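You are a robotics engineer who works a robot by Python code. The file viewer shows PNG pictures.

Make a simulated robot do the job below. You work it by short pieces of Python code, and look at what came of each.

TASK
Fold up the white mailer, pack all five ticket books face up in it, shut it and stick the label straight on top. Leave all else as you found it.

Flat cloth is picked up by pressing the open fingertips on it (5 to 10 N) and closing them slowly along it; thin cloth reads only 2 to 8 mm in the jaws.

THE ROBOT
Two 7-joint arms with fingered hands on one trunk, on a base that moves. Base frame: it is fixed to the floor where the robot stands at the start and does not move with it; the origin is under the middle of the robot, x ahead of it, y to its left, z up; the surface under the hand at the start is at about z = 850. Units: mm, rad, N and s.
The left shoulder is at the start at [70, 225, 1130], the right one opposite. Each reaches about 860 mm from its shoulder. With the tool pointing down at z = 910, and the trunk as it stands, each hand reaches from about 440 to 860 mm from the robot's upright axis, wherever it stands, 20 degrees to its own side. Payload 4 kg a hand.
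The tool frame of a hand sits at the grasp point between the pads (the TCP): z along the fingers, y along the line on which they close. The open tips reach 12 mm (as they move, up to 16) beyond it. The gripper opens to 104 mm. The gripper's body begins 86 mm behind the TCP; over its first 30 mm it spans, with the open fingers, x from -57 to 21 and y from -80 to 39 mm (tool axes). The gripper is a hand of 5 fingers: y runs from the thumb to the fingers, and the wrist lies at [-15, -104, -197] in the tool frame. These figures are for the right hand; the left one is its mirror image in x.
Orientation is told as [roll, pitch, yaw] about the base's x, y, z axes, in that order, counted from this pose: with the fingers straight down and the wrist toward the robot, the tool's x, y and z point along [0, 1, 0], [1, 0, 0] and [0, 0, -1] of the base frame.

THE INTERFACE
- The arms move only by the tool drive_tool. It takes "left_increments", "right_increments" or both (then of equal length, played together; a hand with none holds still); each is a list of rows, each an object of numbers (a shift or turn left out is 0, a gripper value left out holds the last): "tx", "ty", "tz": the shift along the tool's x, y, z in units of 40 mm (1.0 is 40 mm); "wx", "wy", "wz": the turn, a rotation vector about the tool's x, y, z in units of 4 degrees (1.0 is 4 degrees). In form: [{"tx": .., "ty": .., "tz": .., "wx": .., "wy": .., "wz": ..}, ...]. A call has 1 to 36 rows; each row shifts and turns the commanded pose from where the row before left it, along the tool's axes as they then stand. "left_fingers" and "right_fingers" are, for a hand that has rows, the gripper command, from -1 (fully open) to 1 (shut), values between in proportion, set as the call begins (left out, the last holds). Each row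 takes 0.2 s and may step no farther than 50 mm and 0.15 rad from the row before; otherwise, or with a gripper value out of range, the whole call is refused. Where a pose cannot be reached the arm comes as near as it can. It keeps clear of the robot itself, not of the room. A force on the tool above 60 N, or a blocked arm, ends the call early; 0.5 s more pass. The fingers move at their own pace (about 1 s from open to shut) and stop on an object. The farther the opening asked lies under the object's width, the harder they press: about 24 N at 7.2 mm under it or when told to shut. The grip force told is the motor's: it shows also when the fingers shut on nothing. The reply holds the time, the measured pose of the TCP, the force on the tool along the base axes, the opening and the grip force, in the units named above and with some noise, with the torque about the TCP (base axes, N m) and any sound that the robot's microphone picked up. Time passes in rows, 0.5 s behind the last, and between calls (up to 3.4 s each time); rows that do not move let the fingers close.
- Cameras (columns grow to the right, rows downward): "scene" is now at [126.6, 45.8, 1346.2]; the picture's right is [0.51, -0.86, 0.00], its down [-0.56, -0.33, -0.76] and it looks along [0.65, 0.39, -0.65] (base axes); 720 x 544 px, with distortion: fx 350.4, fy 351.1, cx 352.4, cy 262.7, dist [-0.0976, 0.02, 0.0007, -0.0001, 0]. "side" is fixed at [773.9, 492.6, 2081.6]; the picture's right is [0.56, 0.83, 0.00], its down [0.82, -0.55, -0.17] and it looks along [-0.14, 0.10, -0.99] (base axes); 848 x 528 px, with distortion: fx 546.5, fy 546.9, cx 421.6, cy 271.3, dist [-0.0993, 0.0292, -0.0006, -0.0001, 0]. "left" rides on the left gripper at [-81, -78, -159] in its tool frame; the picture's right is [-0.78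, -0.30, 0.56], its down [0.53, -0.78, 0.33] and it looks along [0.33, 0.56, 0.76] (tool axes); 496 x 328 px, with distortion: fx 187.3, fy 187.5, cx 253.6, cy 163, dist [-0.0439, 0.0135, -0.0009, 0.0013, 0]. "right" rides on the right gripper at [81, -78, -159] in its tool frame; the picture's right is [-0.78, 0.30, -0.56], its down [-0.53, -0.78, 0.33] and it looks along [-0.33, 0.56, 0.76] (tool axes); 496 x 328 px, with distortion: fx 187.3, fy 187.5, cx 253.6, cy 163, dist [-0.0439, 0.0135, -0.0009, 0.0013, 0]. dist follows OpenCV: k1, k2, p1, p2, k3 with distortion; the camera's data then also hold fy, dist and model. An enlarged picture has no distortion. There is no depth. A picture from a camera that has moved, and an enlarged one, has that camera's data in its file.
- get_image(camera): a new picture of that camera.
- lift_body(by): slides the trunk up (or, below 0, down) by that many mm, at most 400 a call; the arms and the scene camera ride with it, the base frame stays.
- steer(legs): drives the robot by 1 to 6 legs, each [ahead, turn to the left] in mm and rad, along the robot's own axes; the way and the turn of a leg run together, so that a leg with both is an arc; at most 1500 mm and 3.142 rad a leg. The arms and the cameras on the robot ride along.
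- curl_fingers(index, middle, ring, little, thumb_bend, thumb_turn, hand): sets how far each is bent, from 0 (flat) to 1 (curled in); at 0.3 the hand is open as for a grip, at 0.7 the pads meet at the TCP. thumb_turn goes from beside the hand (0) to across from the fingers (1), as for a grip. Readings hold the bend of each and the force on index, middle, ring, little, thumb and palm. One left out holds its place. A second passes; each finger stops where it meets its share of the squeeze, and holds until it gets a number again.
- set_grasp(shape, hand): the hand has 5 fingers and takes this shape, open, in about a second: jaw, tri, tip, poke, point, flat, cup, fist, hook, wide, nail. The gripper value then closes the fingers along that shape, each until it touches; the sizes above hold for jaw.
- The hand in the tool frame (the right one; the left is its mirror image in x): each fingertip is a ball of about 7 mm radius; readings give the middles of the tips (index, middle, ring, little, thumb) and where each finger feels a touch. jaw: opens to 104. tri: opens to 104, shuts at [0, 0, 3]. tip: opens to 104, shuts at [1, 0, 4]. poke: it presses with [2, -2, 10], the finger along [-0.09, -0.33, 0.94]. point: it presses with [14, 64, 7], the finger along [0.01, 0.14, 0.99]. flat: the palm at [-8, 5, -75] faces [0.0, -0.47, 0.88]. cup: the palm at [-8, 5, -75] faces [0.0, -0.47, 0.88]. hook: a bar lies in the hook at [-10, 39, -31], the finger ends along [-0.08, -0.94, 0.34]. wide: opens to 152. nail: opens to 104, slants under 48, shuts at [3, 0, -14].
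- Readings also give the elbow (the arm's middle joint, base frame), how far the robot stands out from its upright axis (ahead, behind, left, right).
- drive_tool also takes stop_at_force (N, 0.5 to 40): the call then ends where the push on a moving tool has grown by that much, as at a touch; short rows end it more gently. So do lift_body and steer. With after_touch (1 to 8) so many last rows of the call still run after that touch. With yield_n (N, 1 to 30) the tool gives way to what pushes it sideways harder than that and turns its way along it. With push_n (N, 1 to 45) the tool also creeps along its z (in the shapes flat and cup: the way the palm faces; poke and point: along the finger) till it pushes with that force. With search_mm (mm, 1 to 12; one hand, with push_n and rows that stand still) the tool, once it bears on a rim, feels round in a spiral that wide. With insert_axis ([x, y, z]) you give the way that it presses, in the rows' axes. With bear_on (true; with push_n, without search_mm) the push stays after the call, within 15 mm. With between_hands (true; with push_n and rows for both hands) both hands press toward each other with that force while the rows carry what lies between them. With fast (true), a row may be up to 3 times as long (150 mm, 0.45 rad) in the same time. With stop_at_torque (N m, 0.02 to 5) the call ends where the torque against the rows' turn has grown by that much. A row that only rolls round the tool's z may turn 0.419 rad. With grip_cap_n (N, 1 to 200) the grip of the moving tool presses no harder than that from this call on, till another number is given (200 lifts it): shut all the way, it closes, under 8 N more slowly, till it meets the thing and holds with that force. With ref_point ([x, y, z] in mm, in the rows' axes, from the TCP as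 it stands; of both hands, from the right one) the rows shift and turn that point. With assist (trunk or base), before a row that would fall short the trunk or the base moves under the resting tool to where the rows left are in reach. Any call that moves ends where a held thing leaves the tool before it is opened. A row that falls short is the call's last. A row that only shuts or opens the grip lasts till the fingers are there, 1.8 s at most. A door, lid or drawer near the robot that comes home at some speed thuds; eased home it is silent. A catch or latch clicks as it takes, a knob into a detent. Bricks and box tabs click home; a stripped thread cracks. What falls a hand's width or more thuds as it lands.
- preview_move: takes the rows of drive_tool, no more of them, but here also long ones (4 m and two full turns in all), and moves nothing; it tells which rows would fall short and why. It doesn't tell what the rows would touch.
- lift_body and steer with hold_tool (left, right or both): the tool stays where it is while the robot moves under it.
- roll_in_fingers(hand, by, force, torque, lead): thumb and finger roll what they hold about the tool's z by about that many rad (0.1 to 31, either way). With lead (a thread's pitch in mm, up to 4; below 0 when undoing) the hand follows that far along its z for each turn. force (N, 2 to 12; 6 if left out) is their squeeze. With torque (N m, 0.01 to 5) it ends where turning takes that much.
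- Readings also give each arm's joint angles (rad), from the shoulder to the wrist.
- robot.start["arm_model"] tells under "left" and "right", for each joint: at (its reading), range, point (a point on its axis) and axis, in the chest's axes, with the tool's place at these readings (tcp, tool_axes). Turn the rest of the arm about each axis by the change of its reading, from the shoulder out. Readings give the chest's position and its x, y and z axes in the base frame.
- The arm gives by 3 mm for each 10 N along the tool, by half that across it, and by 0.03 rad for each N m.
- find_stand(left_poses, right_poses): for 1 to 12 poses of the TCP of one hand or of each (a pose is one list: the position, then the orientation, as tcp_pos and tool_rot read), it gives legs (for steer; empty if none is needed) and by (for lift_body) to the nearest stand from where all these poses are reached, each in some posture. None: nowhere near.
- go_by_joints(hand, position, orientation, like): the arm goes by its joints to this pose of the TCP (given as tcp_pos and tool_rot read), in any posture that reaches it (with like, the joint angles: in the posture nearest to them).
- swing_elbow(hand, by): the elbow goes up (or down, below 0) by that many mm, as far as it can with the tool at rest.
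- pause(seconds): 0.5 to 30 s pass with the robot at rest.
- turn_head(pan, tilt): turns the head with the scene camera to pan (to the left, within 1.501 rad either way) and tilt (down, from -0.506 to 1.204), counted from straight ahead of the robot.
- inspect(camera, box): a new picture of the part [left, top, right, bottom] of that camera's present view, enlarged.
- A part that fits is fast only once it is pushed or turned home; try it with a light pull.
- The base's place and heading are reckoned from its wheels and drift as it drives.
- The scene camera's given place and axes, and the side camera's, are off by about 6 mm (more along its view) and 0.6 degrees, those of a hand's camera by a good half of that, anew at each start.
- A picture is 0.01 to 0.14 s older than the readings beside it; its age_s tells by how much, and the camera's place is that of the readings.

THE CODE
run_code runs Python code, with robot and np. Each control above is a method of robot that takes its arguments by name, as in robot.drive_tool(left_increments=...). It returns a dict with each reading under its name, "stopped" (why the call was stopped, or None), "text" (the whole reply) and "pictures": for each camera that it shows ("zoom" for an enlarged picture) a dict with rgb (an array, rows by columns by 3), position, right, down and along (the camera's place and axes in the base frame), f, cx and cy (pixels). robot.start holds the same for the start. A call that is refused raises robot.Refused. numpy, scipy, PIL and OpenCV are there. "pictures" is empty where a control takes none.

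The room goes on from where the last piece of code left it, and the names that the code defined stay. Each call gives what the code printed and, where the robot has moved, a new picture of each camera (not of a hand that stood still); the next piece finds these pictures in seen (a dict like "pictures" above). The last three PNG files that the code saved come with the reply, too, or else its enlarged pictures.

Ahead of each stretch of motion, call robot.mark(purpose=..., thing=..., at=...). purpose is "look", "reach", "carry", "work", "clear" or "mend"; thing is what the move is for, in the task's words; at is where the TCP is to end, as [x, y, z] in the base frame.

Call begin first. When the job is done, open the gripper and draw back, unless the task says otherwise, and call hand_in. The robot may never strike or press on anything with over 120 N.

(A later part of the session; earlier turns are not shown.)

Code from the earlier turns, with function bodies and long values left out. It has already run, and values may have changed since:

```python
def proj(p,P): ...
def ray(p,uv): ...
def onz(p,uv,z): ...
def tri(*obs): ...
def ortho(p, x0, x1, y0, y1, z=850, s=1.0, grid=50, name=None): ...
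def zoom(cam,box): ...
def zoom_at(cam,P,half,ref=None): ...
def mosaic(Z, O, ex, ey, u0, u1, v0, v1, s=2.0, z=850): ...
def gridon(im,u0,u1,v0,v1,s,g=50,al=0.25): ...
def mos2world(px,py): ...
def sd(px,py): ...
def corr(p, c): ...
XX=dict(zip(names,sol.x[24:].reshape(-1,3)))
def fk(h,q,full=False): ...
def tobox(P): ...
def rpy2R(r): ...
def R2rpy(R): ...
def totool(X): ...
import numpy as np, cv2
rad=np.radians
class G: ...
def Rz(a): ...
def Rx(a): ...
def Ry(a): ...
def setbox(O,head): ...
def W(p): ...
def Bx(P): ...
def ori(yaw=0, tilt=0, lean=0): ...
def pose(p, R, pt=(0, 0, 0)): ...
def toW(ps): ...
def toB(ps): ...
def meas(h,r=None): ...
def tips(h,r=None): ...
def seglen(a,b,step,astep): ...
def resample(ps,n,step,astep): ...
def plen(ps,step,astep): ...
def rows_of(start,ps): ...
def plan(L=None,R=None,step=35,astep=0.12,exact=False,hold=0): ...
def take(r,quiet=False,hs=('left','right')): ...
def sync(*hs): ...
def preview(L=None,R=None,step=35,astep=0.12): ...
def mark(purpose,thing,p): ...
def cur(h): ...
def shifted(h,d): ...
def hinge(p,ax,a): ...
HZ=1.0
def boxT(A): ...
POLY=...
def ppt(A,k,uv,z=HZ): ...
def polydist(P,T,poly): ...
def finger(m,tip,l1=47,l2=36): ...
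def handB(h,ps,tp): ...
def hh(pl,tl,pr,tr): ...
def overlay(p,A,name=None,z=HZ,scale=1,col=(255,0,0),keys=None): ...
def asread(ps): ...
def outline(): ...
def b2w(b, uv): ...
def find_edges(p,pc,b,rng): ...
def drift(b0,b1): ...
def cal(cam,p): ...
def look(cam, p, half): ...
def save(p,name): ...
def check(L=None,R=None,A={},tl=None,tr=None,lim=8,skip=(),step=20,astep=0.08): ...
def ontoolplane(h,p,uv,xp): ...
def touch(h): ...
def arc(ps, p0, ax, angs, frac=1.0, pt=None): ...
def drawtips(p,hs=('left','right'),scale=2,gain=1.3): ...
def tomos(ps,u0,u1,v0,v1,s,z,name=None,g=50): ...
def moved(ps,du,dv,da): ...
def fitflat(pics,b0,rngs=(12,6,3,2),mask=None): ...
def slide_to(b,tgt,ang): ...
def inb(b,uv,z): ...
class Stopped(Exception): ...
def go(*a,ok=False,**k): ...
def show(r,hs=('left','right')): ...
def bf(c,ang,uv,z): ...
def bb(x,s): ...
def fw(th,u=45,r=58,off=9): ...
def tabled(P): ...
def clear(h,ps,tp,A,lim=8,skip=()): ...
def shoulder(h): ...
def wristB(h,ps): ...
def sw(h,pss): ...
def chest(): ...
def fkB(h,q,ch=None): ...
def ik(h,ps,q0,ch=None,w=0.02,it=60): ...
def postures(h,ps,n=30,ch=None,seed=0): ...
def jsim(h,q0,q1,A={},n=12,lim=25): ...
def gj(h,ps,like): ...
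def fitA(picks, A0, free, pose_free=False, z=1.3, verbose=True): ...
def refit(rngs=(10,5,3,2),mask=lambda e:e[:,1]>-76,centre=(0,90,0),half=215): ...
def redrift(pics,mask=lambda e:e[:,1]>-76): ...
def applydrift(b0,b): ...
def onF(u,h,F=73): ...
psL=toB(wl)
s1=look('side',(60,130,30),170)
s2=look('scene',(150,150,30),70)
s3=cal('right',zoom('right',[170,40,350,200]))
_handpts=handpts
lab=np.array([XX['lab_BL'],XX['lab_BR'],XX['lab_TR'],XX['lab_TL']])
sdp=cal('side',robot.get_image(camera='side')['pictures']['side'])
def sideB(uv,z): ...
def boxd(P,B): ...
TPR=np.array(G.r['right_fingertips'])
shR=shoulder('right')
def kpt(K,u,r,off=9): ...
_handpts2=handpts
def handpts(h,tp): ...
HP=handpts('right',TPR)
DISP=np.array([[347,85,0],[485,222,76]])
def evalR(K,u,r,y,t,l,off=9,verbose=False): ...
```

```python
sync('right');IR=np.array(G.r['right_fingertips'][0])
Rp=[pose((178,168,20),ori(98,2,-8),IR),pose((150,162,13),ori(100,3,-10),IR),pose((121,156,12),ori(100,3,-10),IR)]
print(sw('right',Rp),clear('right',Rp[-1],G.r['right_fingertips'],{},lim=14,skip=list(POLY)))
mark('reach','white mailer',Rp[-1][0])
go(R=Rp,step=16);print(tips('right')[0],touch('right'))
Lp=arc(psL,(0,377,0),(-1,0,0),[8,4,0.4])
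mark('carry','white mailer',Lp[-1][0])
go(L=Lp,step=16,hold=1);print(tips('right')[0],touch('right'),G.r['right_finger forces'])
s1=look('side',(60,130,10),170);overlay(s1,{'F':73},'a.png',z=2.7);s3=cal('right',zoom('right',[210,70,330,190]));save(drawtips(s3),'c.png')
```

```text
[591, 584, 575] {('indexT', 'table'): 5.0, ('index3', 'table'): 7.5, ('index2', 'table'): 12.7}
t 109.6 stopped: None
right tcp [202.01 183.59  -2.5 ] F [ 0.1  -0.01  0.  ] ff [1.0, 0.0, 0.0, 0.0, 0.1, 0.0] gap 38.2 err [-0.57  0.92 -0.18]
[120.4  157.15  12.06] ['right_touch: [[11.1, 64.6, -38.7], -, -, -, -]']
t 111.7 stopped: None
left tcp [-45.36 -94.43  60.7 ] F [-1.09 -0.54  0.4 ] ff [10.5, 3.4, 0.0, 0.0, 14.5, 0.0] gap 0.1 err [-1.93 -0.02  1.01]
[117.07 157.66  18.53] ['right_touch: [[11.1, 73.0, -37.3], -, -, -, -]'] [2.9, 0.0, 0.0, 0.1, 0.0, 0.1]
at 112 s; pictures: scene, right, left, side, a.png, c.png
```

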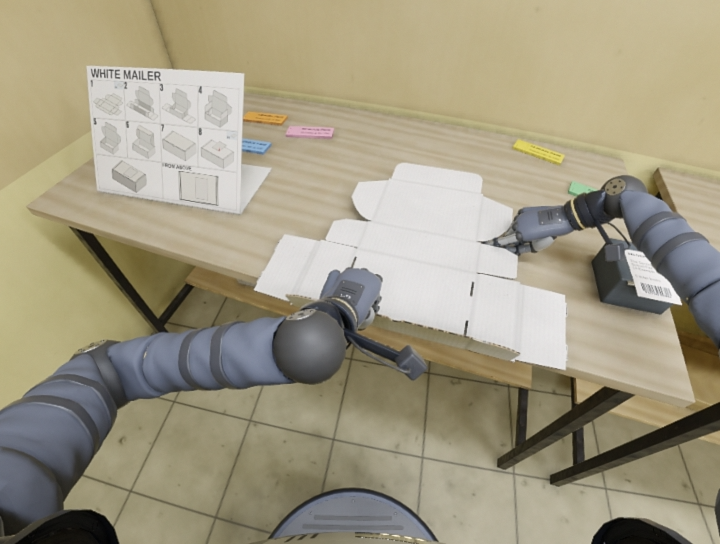

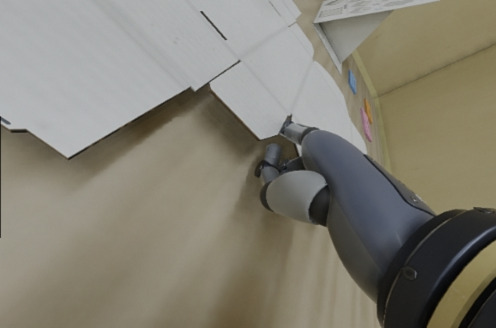

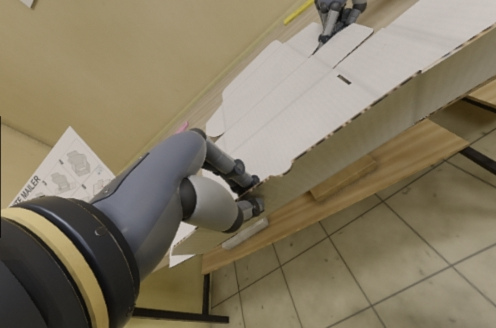

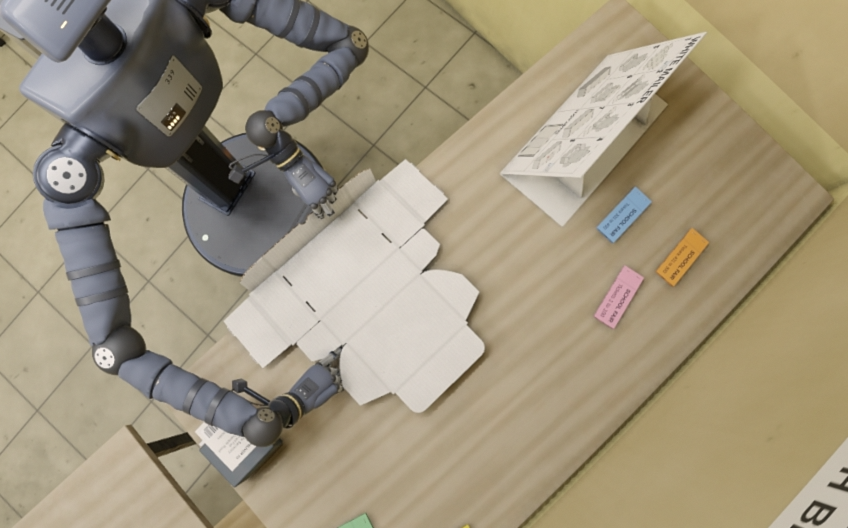

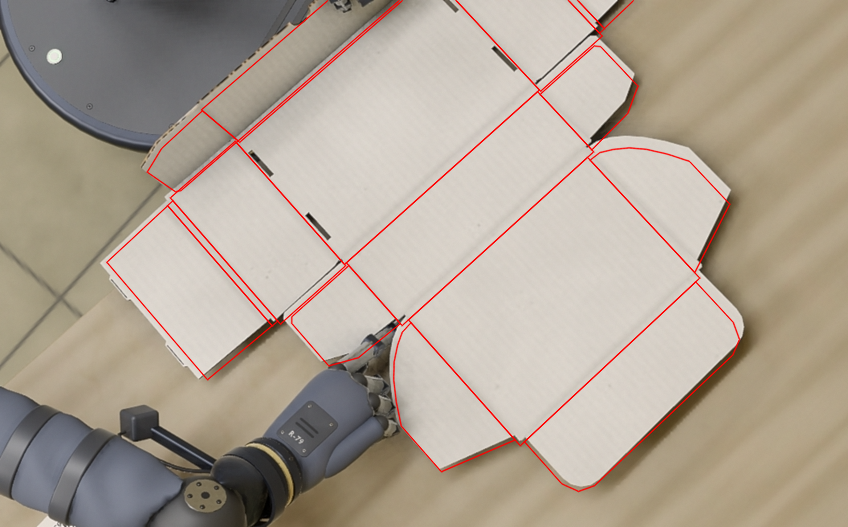

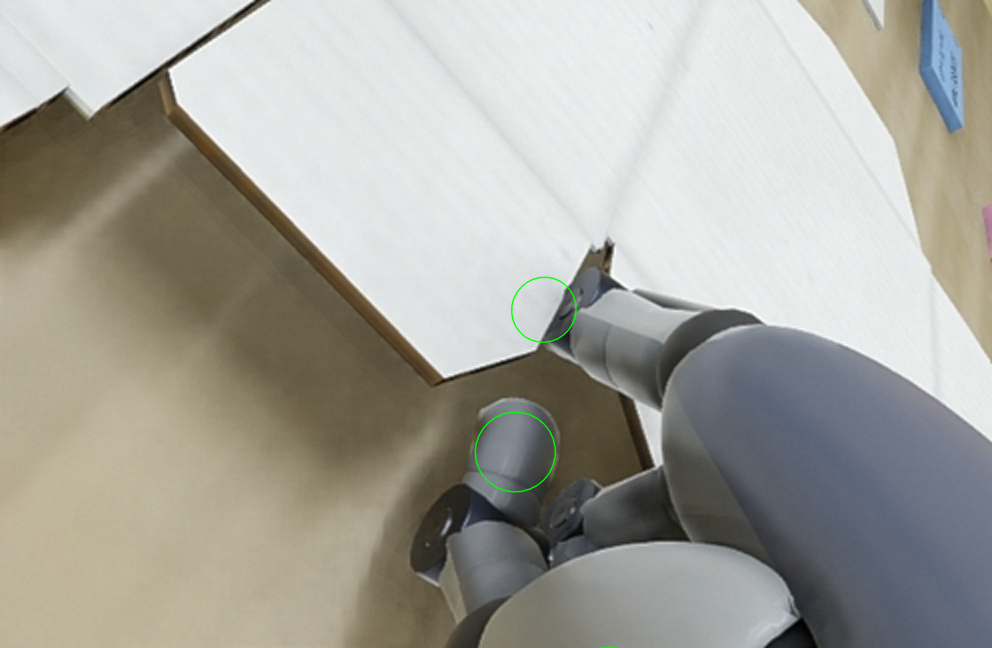

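```python
sync('left')
t26=np.array([[-7,20,6],[9.5,20,6],[24.8,-7.7,-55.0],[35.6,-7.1,-61.2],[0,-20,6]])
pL,RL=cur('left')
mark('clear','white mailer',pL+RL@[0,0,-45])
go(L=[cur('left')]*2,exact=True,lf=0.5)
Lp=[(pL+RL@[0,0,-42],RL),pose((-38,-50,102),ori(-5,10)),pose((-30,10,75),ori(-10,5)),pose((-30,10,42),ori(-10,5))]
Rp=[pose((117,156,27),ori(98,14,-5),IR)]
print(clear('right',Rp[-1],G.r['right_fingertips'],{},lim=20,skip=list(POLY)),wristB('right',Rp[-1]))
mark('reach','white mailer',Lp[-1][0])
go(Lp,Rp,step=25);sync('left');print(tips('right')[0],touch('right'),tips('left'))
```

```text
t 113.5 stopped: None
left tcp [-45.23 -94.25  60.9 ] F [0.77 0.39 0.1 ] ff [0.0, 0.0, 0.1, 0.0, 0.3, 0.0] gap 24.9 err [0.13 0.18 0.2 ]
{('middle2', 'table'): 18.6} [342.66 196.76 162.28]
t 115.6 stopped: None
left tcp [-27.43   8.75  51.9 ] F [-2.77 -6.36 18.3 ] ff [0.0, 0.0, 0.1, 0.0, 17.6, 0.0] gap 27.2 err [ 2.57 -1.25  9.9 ]
right tcp [196.67 176.3   -5.4 ] F [ 2.13  2.11 -4.3 ] ff [5.0, 0.0, 0.1, 0.1, 0.0, 0.0] gap 41.4 err [ 1.58 -1.98 -1.15]
[115.41 153.71  31.2 ] ['right_touch: [[14.0, 83.1, -31.8], -, -, -, -]'] [[-14.45  27.33  49.49]
 [-32.26  30.56  50.39]
 [-54.02   1.72 107.14]
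 [-65.25   2.37 112.5 ]
 [-32.85 -11.69  47.2 ]]
at 116 s; pictures: scene, right, left, side
```

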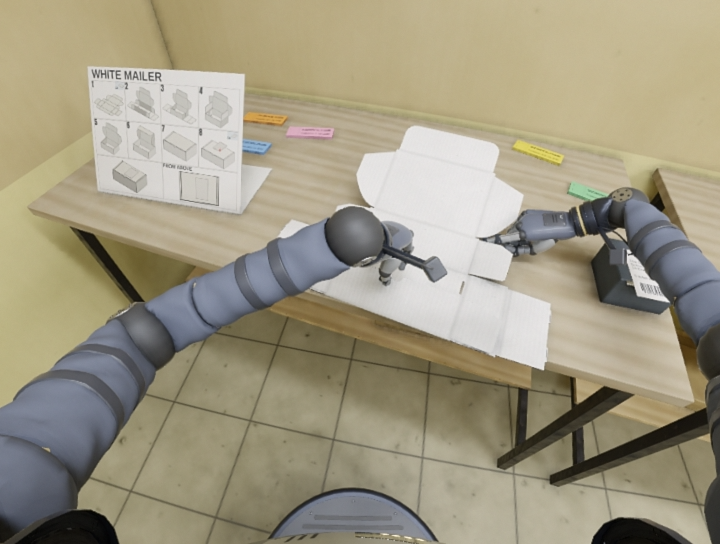

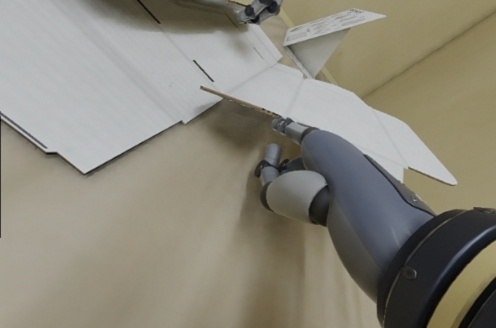

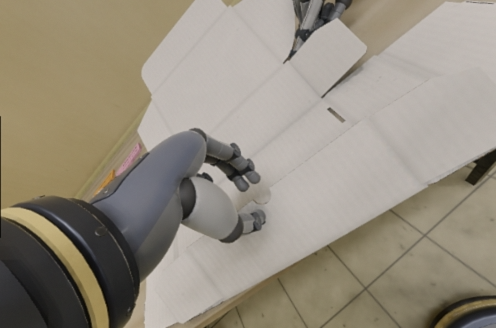

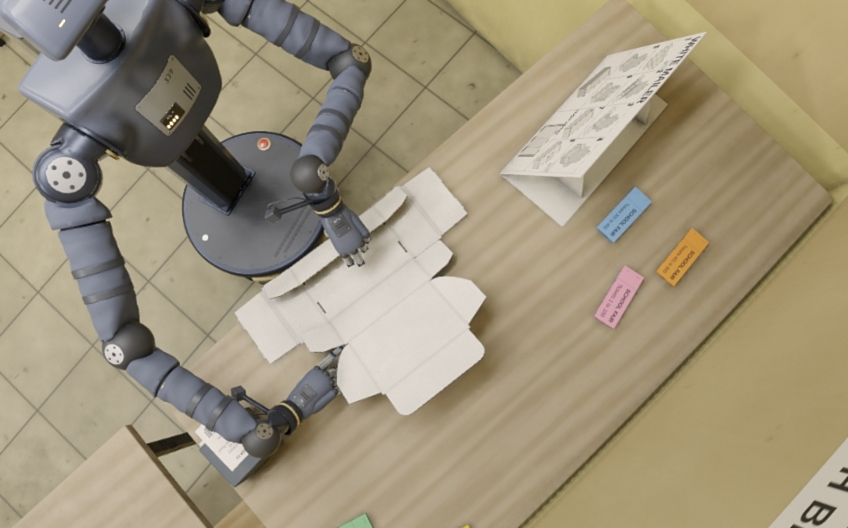

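```python
s1=look('side',(0,80,10),175);overlay(s1,{'F':145,'K':25},'a.png',z=2.7);s3=cal('right',zoom('right',[190,60,330,190]));save(drawtips(s3),'c.png')
s2=look('scene',(60,40,20),150);save(s2,'b.png')
```

```text
at 117 s; pictures: a.png, c.png, b.png
```

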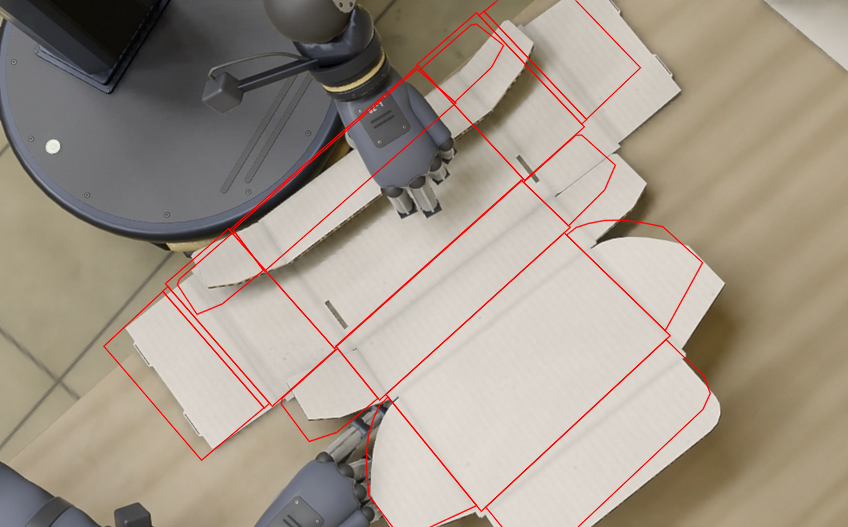

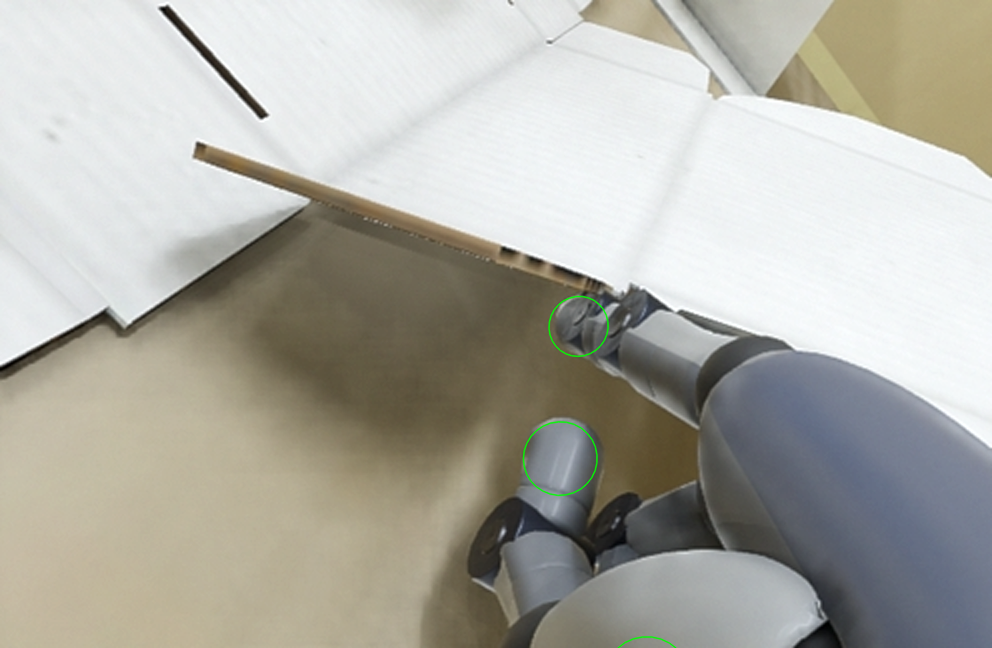

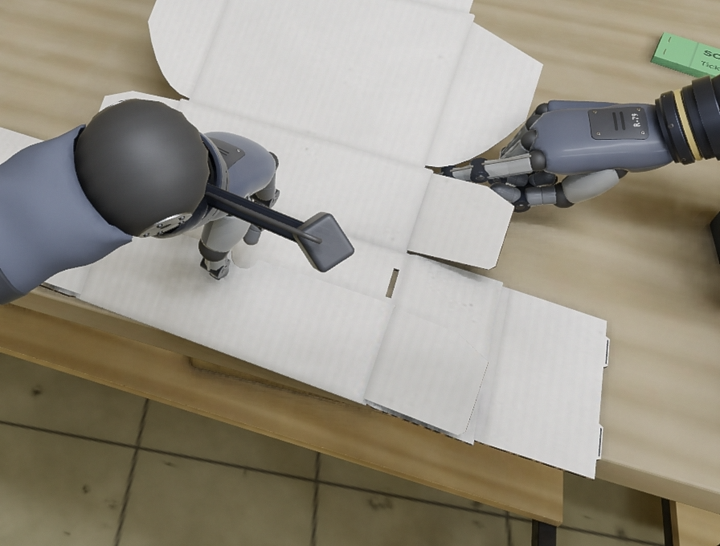

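```python
A,d=fitA([(s1,'base',(114.6,41),(336,314)),(s1,'base',(-114.6,41),(527,168)),(s1,'iR',(279.8,-72),(126,328)),(s1,'iR',(279.8,72),(212,449)),(s1,'iL',(-279.8,72),(680,91)),
 (s1,'lid',(-110.6,306.3),(686,357)),(s1,'flL',(-177.7,275.5),(724,283)),(s1,'KeL',(-191,136.7),(646,183)),(s1,'KeR',(191,136.7),(308,418)),
 (s2,'base',(114.6,41),(393,283)),(s2,'iR',(279.8,-72),(594,477)),(s2,'iR',(279.8,72),(607,321)),(s2,'lid',(110.6,306.3),(475,14)),(s2,'flR',(177.7,275.5),(543,66)),(s2,'KeR',(191,136.7),(514,207)),(s2,'K',(118.3,154.5),(434,169)),(s2,'flL',(-177.7,221.2),(148,22))],
 {'F':145,'K':30},['K','lid','KeR','flR'],True,z=2.7)
def shiftbox(d): setbox(W((d[0],d[1],0)),G.head+d[2])
shiftbox(d);print(tips('right')[0],tips('left')[[0,4]],Bx(G.edge),shoulder('right'))
shR=shoulder('right');TPR=np.array(G.r['right_fingertips']);print(TPR[0])
p,Rm=cur('right');print((Rm@[0,1,0]))
```

```text
{'K': 33.5, 'lid': -5.2, 'KeR': 22.5, 'flR': -2.2} pose [-18.8  23.2  -4.6] res mm [1.  1.5 1.1 1.3 1.2 2.1 0.9 0.3 0.6 0.4 1.8 0.9 1.3 0.9 0.3 1.4 0.5]
[123.37 140.83  31.2 ] [[  4.02   4.49  49.49]
 [-11.21 -35.87  47.2 ]] [[-338.45 -100.44    0.  ]
 [ 460.12  -36.19    0.  ]] [ 314.87 -372.76  324.25]
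[ 10.2  89.8 -16.9]
[-0.95 -0.21  0.24]
at 117 s; pictures: none, as the robot has not moved
```

```python
DISP=np.array([[350,90,0],[495,240,76]]);HP=handpts('right',TPR);IR=np.array([10.2,86.5,-13])
st1=[(42,120,74,101,17,-2),(52,114,76,100,20,4),(62,109,77,100,22,10),(74,104,78,101,22,14),(86,100,78,103,22,12),(98,98,78,104,22,10)]
for K,u,r,y,t,l in st1: print(K,evalR(K,u,r,y,t,l,verbose=True),clear('left',cur('left'),G.r['left_fingertips'],{'K':K,'F':145},lim=20,skip=('F','FeL','FeR','base')))
Rp=[pose(kpt(K,u,r),ori(y,t,l),IR) for K,u,r,y,t,l in st1]
mark('work','white mailer',Rp[-1][0])
go(R=Rp,step=10,astep=0.07,hold=2);print(tips('right')[0],touch('right'),G.r['left_finger forces'])
s1=look('side',(0,60,30),175);overlay(s1,{'F':145,'K':92},'a.png',z=2.7)
```

```text
42 {'K': (6.9, 'indexT'), 'KeR': (4.4, 'index2'), 'flR': (4.0, 'palm')} {}
52 {'K': (6.2, 'index3'), 'KeR': (6.8, 'index3'), 'flR': (2.5, 'index1'), 'lid': (7.5, 'indexT')} {}
62 {'K': (6.9, 'indexT'), 'KeR': (9.2, 'index3'), 'flR': (6.5, 'index2'), 'lid': (6.9, 'indexT')} {}
74 {'K': (7.0, 'indexT'), 'flR': (8.1, 'index3'), 'lid': (6.9, 'indexT')} {}
86 {'K': (7.0, 'indexT'), 'flR': (9.8, 'index2'), 'lid': (7.0, 'indexT')} {}
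98 {'K': (7.1, 'indexT'), 'lid': (7.0, 'indexT')} {}
t 120.3 stopped: None
right tcp [168.18 102.22  34.  ] F [-0.14  2.41 -0.6 ] ff [2.3, 0.0, 0.0, 0.1, 0.1, 0.0] gap 44.4 err [-0.46  1.53  0.12]
[92.78 79.9  90.4 ] ['right_touch: [[13.4, 100.4, -21.3], -, -, -, -]'] [0.0, 0.1, 0.0, 0.1, 6.5, 0.0]
at 120 s; pictures: scene, right, left, side, a.png
```

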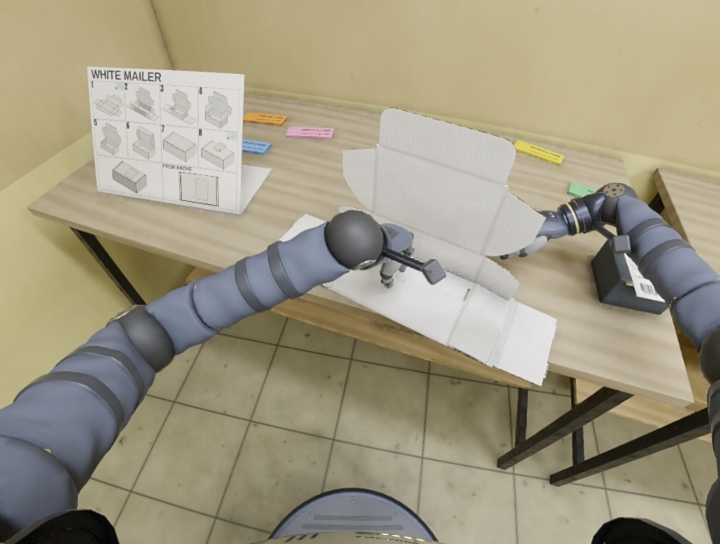

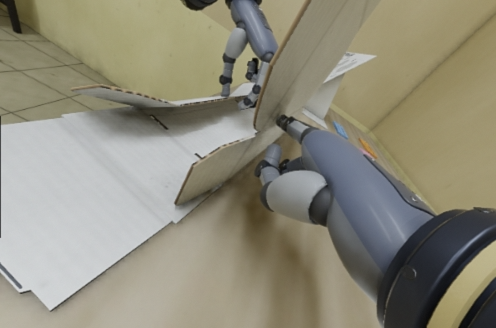

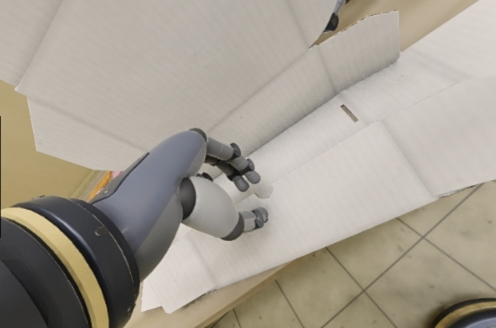

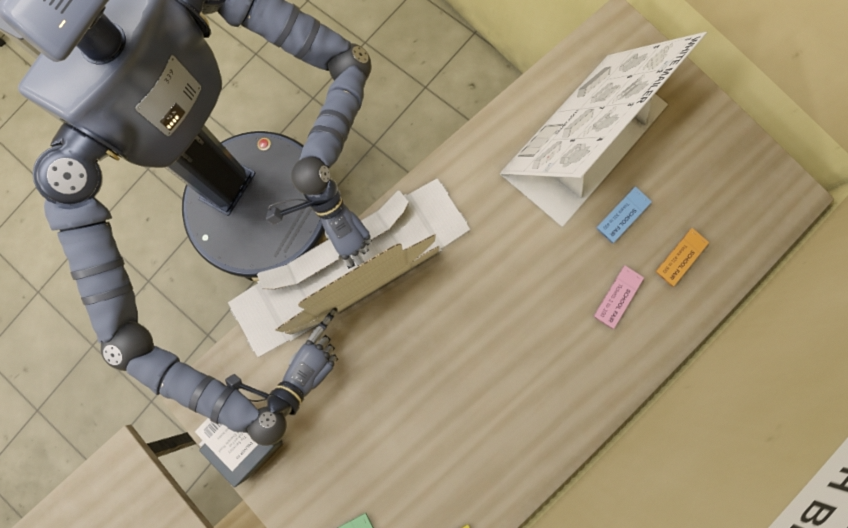

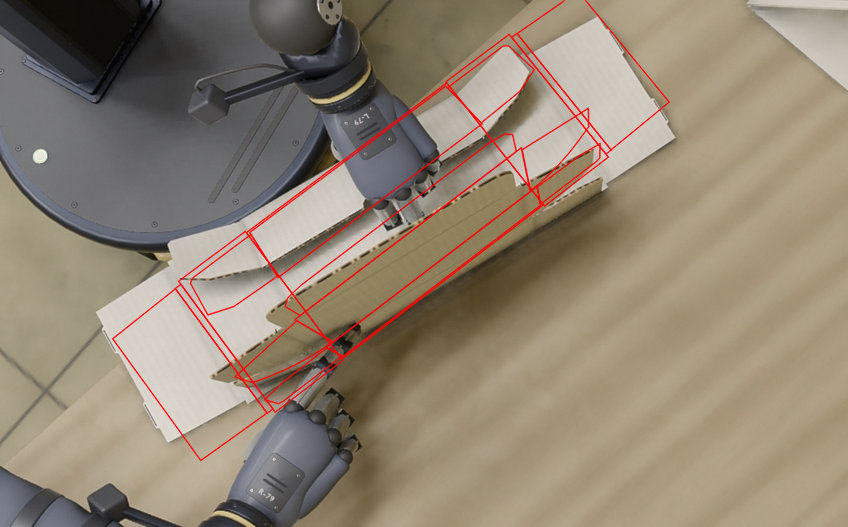

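```python
s2=look('scene',(20,40,90),165);save(s2,'b.png')
A,d=fitA([(s1,'iR',(279.8,-72),(97,312)),(s1,'iR',(279.8,72),(169,442)),(s1,'iL',(-279.8,72),(675,139)),(s1,'iL',(-279.8,-72),(600,17)),
 (s1,'flR',(177.7,275.5),(212,378)),(s1,'flL',(-177.7,275.5),(597,150)),(s1,'KeL',(-191,136.7),(602,179))],{'F':145,'K':88},['K','lid'],True,z=2.7)
shiftbox(d);print(tips('right')[0],tips('left')[[0,4]],Bx(G.edge),shoulder('right'),shoulder('left'))
overlay(s2,A,'b.png',z=2.7)
sdp=cal('side',robot.get_image(camera='side')['pictures']['side'])
print('disp top',sideB([(240,408),(197,445),(235,486),(277,443)],74).round(),'label',sideB([(220,406),(196,431)],74).round())
print('card',sideB([(500,174),(563,225)],2).round(),sideB([(582,178)],267).round())
```

```text
{'K': 87.4, 'lid': 2.8} pose [ 7.1  1.8 -6.7] res mm [0.9 0.3 1.5 1.4 0.5 1.5 1.8]
[75.98 87.55 90.4 ] [[ -2.07   4.2   41.53]
 [-10.23 -36.82  39.32]] [[-331.37 -141.69    0.  ]
 [ 454.32   14.95    0.  ]] [ 350.19 -335.62  325.94] [ -40.9  -558.24  326.12]
disp top [[346. 156.  74.]
 [462. 176.  74.]
 [433. 289.  74.]
 [314. 258.  74.]] label [[381. 131.  74.]
 [451. 150.  74.]]
card [[-411.   -6.    2.]
 [-470.  173.    2.]] [-455.  139.  267.]
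at 120 s; pictures: b.png
```

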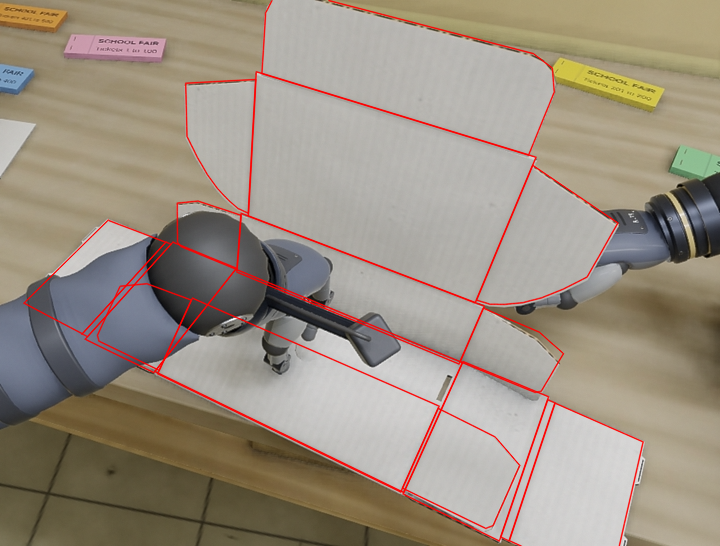

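```python
from matplotlib.path import Path as MPath
dq=sideB([(240,408),(197,445),(235,486),(277,443)],74)[:,:2];lq=sideB([(220,406),(196,431)],74)[:,:2]
G.disp=W(np.c_[np.array([lq[0]+(dq[0]-dq[1])*0.25,lq[1]+(dq[1]-dq[0])*0.25,dq[2],dq[3]]),np.zeros(4)])
def dispd(P):
    poly=Bx(G.disp)[:,:2];q=P.copy();q[:,2]=HZ+np.maximum(P[:,2]-76,0);return polydist(q,np.eye(4),poly)+1
shR=shoulder('right');TPR=np.array(G.r['right_fingertips']);TPR[0]=[10.5,87,-13.5];HP=handpts('right',TPR)
def evalR(K,u,r,y,t,l,off=9,verbose=False):
    ps=pose(kpt(K,u,r,off),ori(y,t,l),TPR[0]);P=HP[0]@ps[1].T+ps[0];rr=HP[1];T=boxT({'K':K,'F':73,'KeR':10})
    fing=np.char.startswith(HP[2],'index')
    ds={k:(polydist(P,T[k],POLY[k])-rr)+np.where(fing,6,0) for k in ('K','KeR','flR','lid','oR','iR')}
    ds['table']=(P[:,2]-rr)+np.where(fing,4,0);ds['disp']=(dispd(P)-rr)-8
    ds['reach']=np.array([628-np.linalg.norm(wristB('right',ps)-shR)])
    if verbose: return {k:(round(float(d.min()),1),str(HP[2][d.argmin()]) if k!='reach' else '') for k,d in ds.items() if d.min()<10}
    return min(d.min() for d in ds.values())
for K,u,r in ((42,105,80),(42,90,95),(55,95,90),(70,85,105),(85,70,120),(100,65,125),(115,65,125),(133,65,120)):
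    best=max((evalR(K,u,r,y,t,l)-0.02*abs(l)-0.02*abs(y-100),y,t,l) for y in (90,95,100,105,110) for t in (15,22,28,34,40) for l in (-10,0,10,20,30))
    print(K,u,r,np.round(best,1),evalR(K,u,r,*best[1:],verbose=True))
```

```text
Traceback (most recent call last):
  File "code76", line 2, in <module>
    from matplotlib.path import Path as MPath
ModuleNotFoundError: No module named 'matplotlib'
at 120 s; pictures: none, as the robot has not moved
```

```python
dq=sideB([(240,408),(197,445),(235,486),(277,443)],74)[:,:2];lq=sideB([(220,406),(196,431)],74)[:,:2]
G.disp=W(np.c_[np.array([lq[0]+(dq[0]-dq[1])*0.25,lq[1]+(dq[1]-dq[0])*0.25,dq[2],dq[3]]),np.zeros(4)])
def dispd(P):
    poly=Bx(G.disp)[:,:2];q=P.copy();q[:,2]=HZ+np.maximum(P[:,2]-76,0);return polydist(q,np.eye(4),poly)+1
shR=shoulder('right');TPR=np.array(G.r['right_fingertips']);TPR[0]=[10.5,87,-13.5];HP=handpts('right',TPR)
def evalR(K,u,r,y,t,l,off=9,verbose=False):
    ps=pose(kpt(K,u,r,off),ori(y,t,l),TPR[0]);P=HP[0]@ps[1].T+ps[0];rr=HP[1];T=boxT({'K':K,'F':73,'KeR':10})
    fing=np.char.startswith(HP[2],'index')
    ds={k:(polydist(P,T[k],POLY[k])-rr)+np.where(fing,6,0) for k in ('K','KeR','flR','lid','oR','iR')}
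    ds['table']=(P[:,2]-rr)+np.where(fing,4,0);ds['disp']=(dispd(P)-rr)-8
    ds['reach']=np.array([628-np.linalg.norm(wristB('right',ps)-shR)])
    if verbose: return {k:(round(float(d.min()),1),str(HP[2][d.argmin()]) if k!='reach' else '') for k,d in ds.items() if d.min()<10}
    return min(d.min() for d in ds.values())
for K,u,r in ((42,105,80),(42,90,95),(55,95,90),(70,85,105),(85,70,120),(100,65,125),(115,65,125),(133,65,120)):
    best=max((evalR(K,u,r,y,t,l)-0.02*abs(l)-0.02*abs(y-100),y,t,l) for y in (90,95,100,105,110) for t in (15,22,28,34,40) for l in (-10,0,10,20,30))
    print(K,u,r,np.round(best,1),evalR(K,u,r,*best[1:],verbose=True))
```

```text
42 105 80 [ -2.5 100.   22.   10. ] {'K': (7.2, 'indexT'), 'flR': (-2.3, 'index1'), 'lid': (5.7, 'index3'), 'disp': (-1.3, 'flange')}
42 90 95 [ -8.6 100.   28.    0. ] {'flR': (-8.6, 'palm'), 'lid': (2.7, 'index2'), 'disp': (-4.6, 'flange')}
55 95 90 [  2.9 100.   22.   20. ] {'flR': (3.8, 'palm'), 'lid': (6.8, 'indexT'), 'reach': (3.3, '')}
70 85 105 [  6.8 105.   34.    0. ] {'flR': (8.8, 'palm'), 'lid': (6.9, 'indexT'), 'disp': (8.2, 'wrist')}
85 70 120 [  7. 100.  34.   0.] {'flR': (7.6, 'palm'), 'lid': (7.0, 'indexT')}
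100 65 125 [  7.1 100.   22.    0. ] {'flR': (7.4, 'th2'), 'lid': (7.1, 'indexT')}
115 65 125 [  7.1 100.   15.    0. ] {'flR': (9.7, 'th2'), 'lid': (7.1, 'indexT')}
133 65 120 [  7.2 100.   15.    0. ] {'lid': (7.2, 'indexT')}
at 120 s; pictures: none, as the robot has not moved
```

```python
IR=TPR[0];sync('right')
Rp=[pose(kpt(K,u,r),ori(y,t,l),IR) for K,u,r,y,t,l in [(76,88,84,105,22,12),(60,102,82,101,21,14),(46,110,80,100,20,11)]]
print(evalR(46,110,80,100,20,11,verbose=True))
mark('clear','white mailer',Rp[-1][0])
go(R=Rp,step=14,astep=0.08);print(tips('right')[0],touch('right'))
sync('left');pL,RL=cur('left');print(pL,G.r['left_finger forces'])
Lp=[(pL+[0,-8,18],RL),(pL+[0,-26,40],RL),(pL+[-4,-52,60],RL),pose((-40,-70,106),ori(-8,3)),pose((-150,-45,104),ori(-18,0)),pose((-218,-8,65),ori(-25,0)),pose((-222,0,22),ori(-25,0))]
t45=np.array([[-7,29,6],[9.5,29,6],[24.8,-7.7,-55.0],[35.6,-7.1,-61.2],[0,-29,6]])
check(Lp[3:],None,{'F':75,'K':45},tl=t45,lim=14)
```

```text
{'K': (7.2, 'indexT'), 'KeR': (9.9, 'index3'), 'flR': (-0.8, 'index1'), 'lid': (6.6, 'index3'), 'disp': (7.1, 'flange')}
t 121.9 stopped: None
right tcp [184.04 157.35   6.7 ] F [ 1.09  0.15 -0.5 ] ff [1.1, 0.0, 0.0, 0.0, 0.0, 0.1] gap 47.3 err [ 0.01 -2.6  -1.8 ]
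[104.99 138.53  65.81] ['right_touch: [[14.1, 100.2, -31.8], -, -, -, -]']
[-12.49 -17.01  44.8 ] [0.0, 0.0, 0.1, 0.0, 6.2, 0.1]
17 hands (164.6, 'index1', 'indexT', 0) [(('left', 'thumbT', 'iL'), (6.5, 16)), (('left', 'th2', 'iL'), (6.5, 16)), (('left', 'indexT', 'rL'), (7.0, 16)), (('left', 'middleT', 'iL'), (7.0, 16)), (('left', 'indexT', 'iL'), (7.1, 16)), (('left', 'th2', 'F'), (7.3, 2)), (('left', 'thumbT', 'F'), (7.3, 2)), (('left', 'indexT', 'oL'), (7.6, 16))]
at 122 s; pictures: scene, right, side
```

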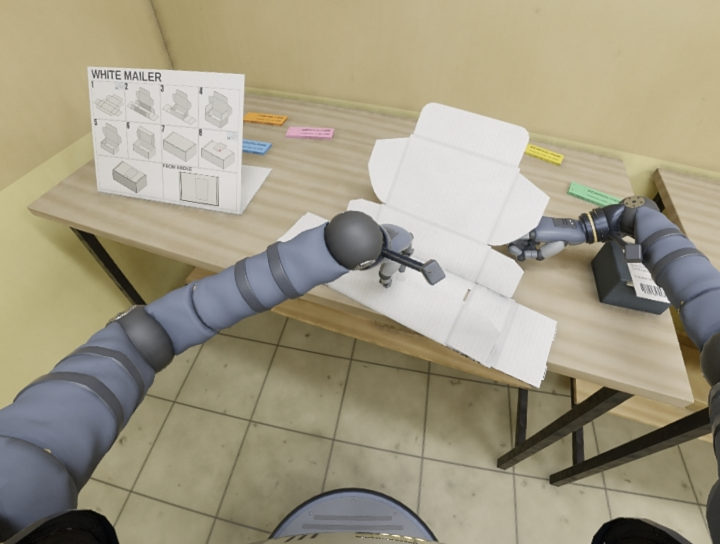

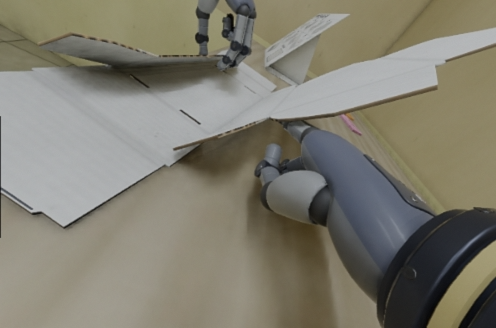

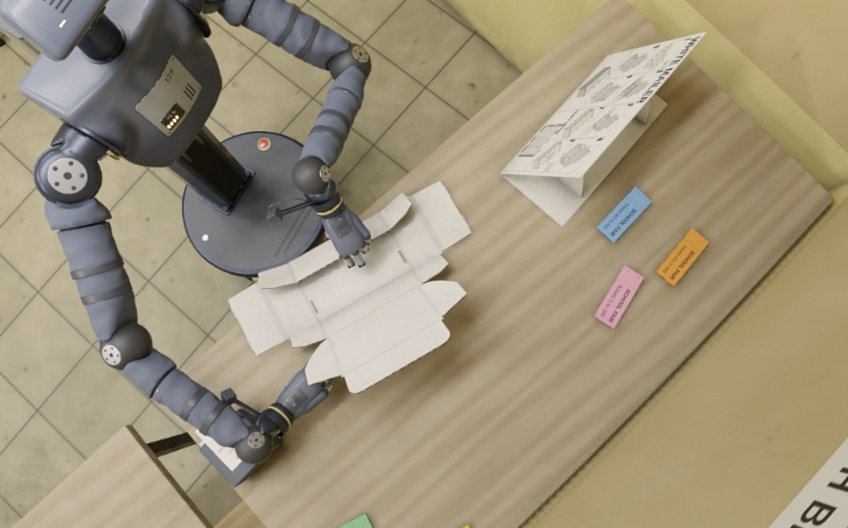

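```python
sync('right');WR=np.array([-15,-104,-197.])
go(R=[pose(wristB('right',cur('right')),ori(100,17,11),WR)],step=8);print(tips('right')[0],touch('right'))
mark('mend','white mailer',Lp[-1][0])
go(L=Lp[:3],step=14)
go(L=Lp[3:],lf=0.15,step=28);sync('left');print(tips('left'),G.r['right_finger forces'])
s1=look('side',(0,60,30),175);overlay(s1,{'F':73,'K':45},'a.png',z=2.7)
```

```text
t 122.8 stopped: None
right tcp [191.16 161.3   -0.3 ] F [ 0.07  0.7  -0.7 ] ff [0.5, 0.0, 0.0, 0.0, 0.0, 0.0] gap 49.8 err [-0.3   1.45  1.78]
[104.42 143.66  58.7 ] ['right_touch: [[16.8, 60.5, -61.8], -, -, -, -]']
t 124.5 stopped: None
left tcp [-17.35 -69.91 101.4 ] F [ 0.09  0.3  -0.7 ] ff [0.0, 0.1, 0.0, 0.0, 0.1, 0.1] gap 25.7 err [-0.86 -0.9  -3.4 ]
t 127.5 stopped: None
left tcp [-223.89   -1.37   20.  ] F [-0.33  0.68 -0.4 ] ff [0.1, 0.1, 0.0, 0.0, 0.1, 0.0] gap 44.0 err [-1.89 -1.37 -2.  ]
[[-203.84   21.31   15.78]
 [-219.02   29.21   15.22]
 [-249.56    2.89   75.95]
 [-260.09    6.76   81.37]
 [-236.04  -28.14   17.3 ]] [0.4, 0.0, 0.0, 0.0, 0.0, 0.0]
at 128 s; pictures: scene, right, left, side, a.png
```

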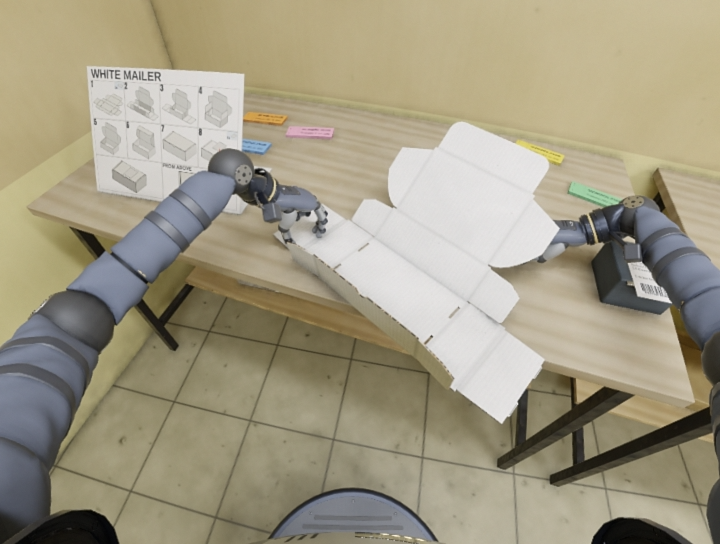

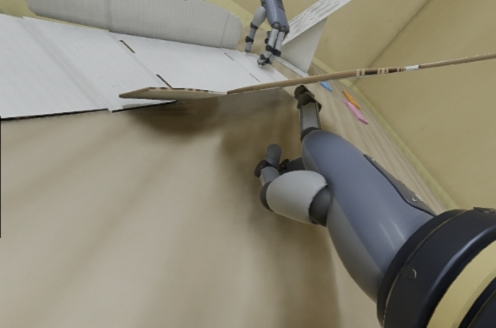

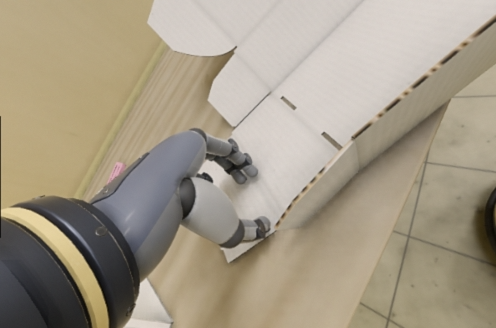

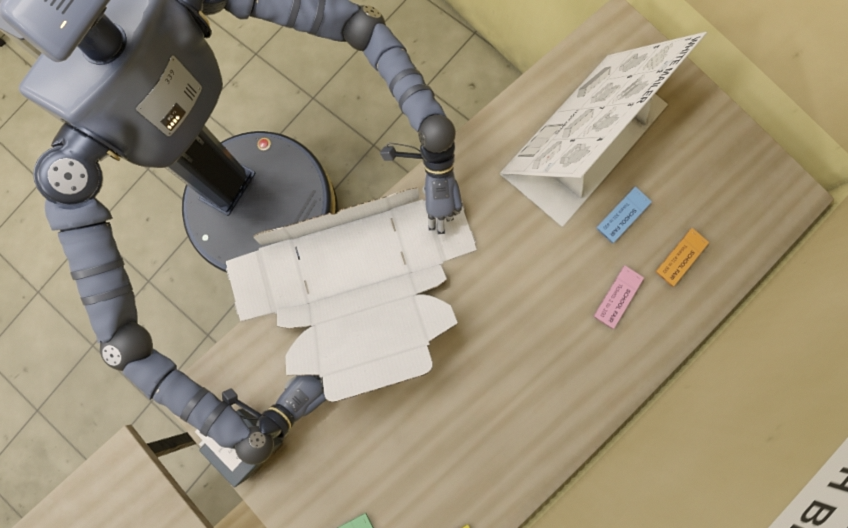

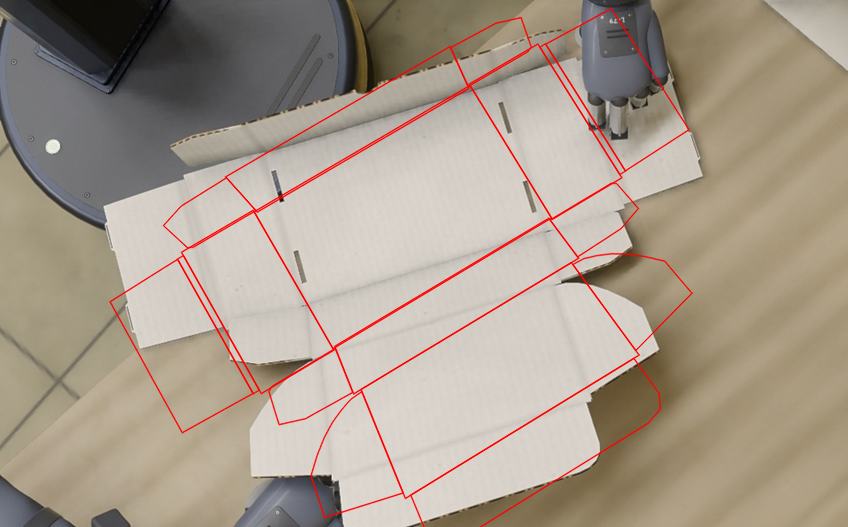

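```python
s2=look('scene',(40,30,60),175)
A,d=fitA([(s1,'iR',(279.8,-72),(104,206)),(s1,'iR',(279.8,72),(140,348)),(s1,'iL',(-279.8,72),(703,176)),(s1,'base',(114.6,41),(300,266)),(s1,'base',(114.6,-41),(278,186)),(s1,'base',(-114.6,41),(530,196)),(s1,'base',(-114.6,-41),(505,117)),
 (s1,'flR',(177.7,275.5),(251,476)),(s1,'flL',(-177.7,275.5),(659,350)),(s1,'KeL',(-191,136.7),(632,248)),(s1,'lid',(-110.6,306.3),(592,399)),(s1,'FeR',(191,-136.7),(171,147)),(s1,'F',(11,-154),(334,96))],{'F':73,'K':45},['K','lid','F','FeR'],True,z=2.7)
shiftbox(d);print(tips('right')[0],tips('left')[[0,1,4]],Bx(G.edge),shoulder('right'),shoulder('left'),Bx(G.disp))
overlay(s2,A,'b.png',z=2.7)
Rm=cur('right')[1];print(Rm[:,1])
```

```text
{'K': 36.9, 'lid': 6.7, 'F': 81.8, 'FeR': -6.3} pose [-11.  -19.8 -13.8] res mm [ 2.5  2.4  2.2  1.7  2.2  2.1  1.9  2.   0.8  0.6  1.3  2.9 18.6]
[ 72.01 184.82  81.23] [[-197.1    -6.15   15.78]
 [-213.74   -2.11   15.22]
 [-216.56  -61.87   17.3 ]] [[-282.   -194.9     0.  ]
 [ 443.51  144.91    0.  ]] [ 425.14 -220.24  324.45] [  98.62 -529.89  324.54] [[317.98 228.41   0.  ]
 [434.56 287.13   0.  ]
 [357.3  406.01   0.  ]
 [249.37 347.33   0.  ]]
[-0.87 -0.39  0.29]
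at 128 s; pictures: b.png
```

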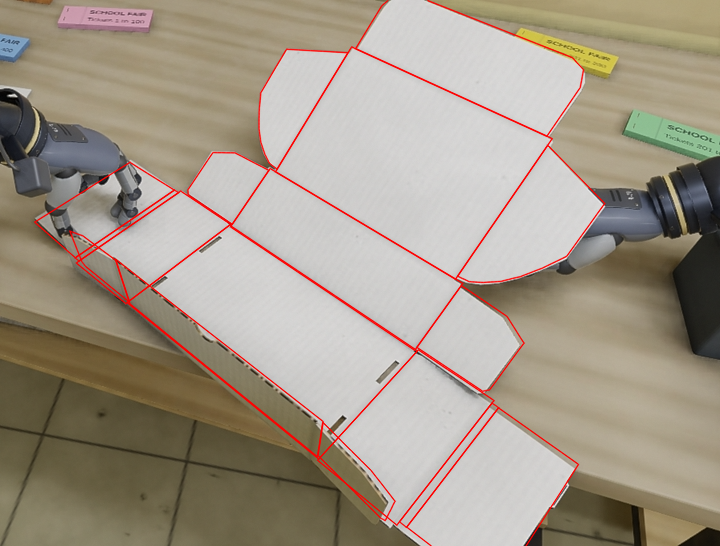

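```python
print(G.r['right_fingertips'],G.r['right_bend'])
Lh=pose((-226,-12,19),ori(-24,0))
for K in (100,115,125,135): print(K,clear('left',(Lh[0]-[0,0,7],Lh[1]),G.r['left_fingertips'],{'K':K,'F':73,'lid':7},lim=25,skip=('iL','rL','oL')))
mark('reach','white mailer',Lh[0]-[0,0,7])
go(L=[Lh],step=14);sync('left')
mark('work','white mailer',Lh[0]-[0,0,7])
go(L=[shifted('left',(0,0,-3))]*8,exact=True,push_n=28,bear_on=True);print(tips('left')[[0,1,4]],touch('left'))
s1=look('side',(0,60,30),175);overlay(s1,{'F':73,'K':38,'lid':7},'a.png',z=2.7)
```

```text
[[14.0, 110.1, -50.0], [-8.5, -2.9, -46.7], [-25.8, -7.0, -56.2], [-35.7, -8.3, -61.9], [13.1, 36.3, -34.1]] [0.0, 0.93, 0.95, 0.96, 1.0, 0.91]
100 {('middleT', 'table'): 0.2, ('indexT', 'table'): 0.8, ('thumbT', 'table'): 1.8, ('th2', 'table'): 1.8, ('middle3', 'table'): 3.7, ('index3', 'table'): 4.3, ('middle2', 'table'): 10.9}
115 {('middleT', 'table'): 0.2, ('indexT', 'table'): 0.8, ('thumbT', 'table'): 1.8, ('th2', 'table'): 1.8, ('middle3', 'table'): 3.7, ('index3', 'table'): 4.3, ('middle2', 'table'): 10.9}
125 {('middleT', 'table'): 0.2, ('indexT', 'table'): 0.8, ('thumbT', 'table'): 1.8, ('th2', 'table'): 1.8, ('middle3', 'table'): 3.7, ('index3', 'table'): 4.3, ('middle2', 'table'): 10.9}
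135 {('middleT', 'table'): 0.2, ('indexT', 'table'): 0.8, ('thumbT', 'table'): 1.8, ('th2', 'table'): 1.8, ('middle3', 'table'): 3.7, ('index3', 'table'): 4.3, ('index1', 'KeL'): 7.0}
t 128.9 stopped: None
left tcp [-225.08  -11.44   18.5 ] F [ 1.19 -0.48  1.6 ] ff [0.1, 0.0, 0.1, 0.0, 0.0, 0.0] gap 44.0 err [ 0.92  0.56 -0.5 ]
t 131.1 stopped: None
left tcp [-224.37   -9.98   13.9 ] F [-1.38 -1.66 26.7 ] ff [6.8, 1.0, 0.0, 0.0, 19.8, 0.1] gap 44.6 err [ 0.71  1.46 -1.6 ]
[[-205.82   11.95   10.42]
 [-221.79   18.11   11.44]
 [-237.18  -38.1    11.03]] ['left_touch: [[-12.0, 27.7, 10.9], [12.1, 24.8, 10.7], -, -, [-4.0, -34.8, 11.2]]']
at 131 s; pictures: scene, right, left, side, a.png
```

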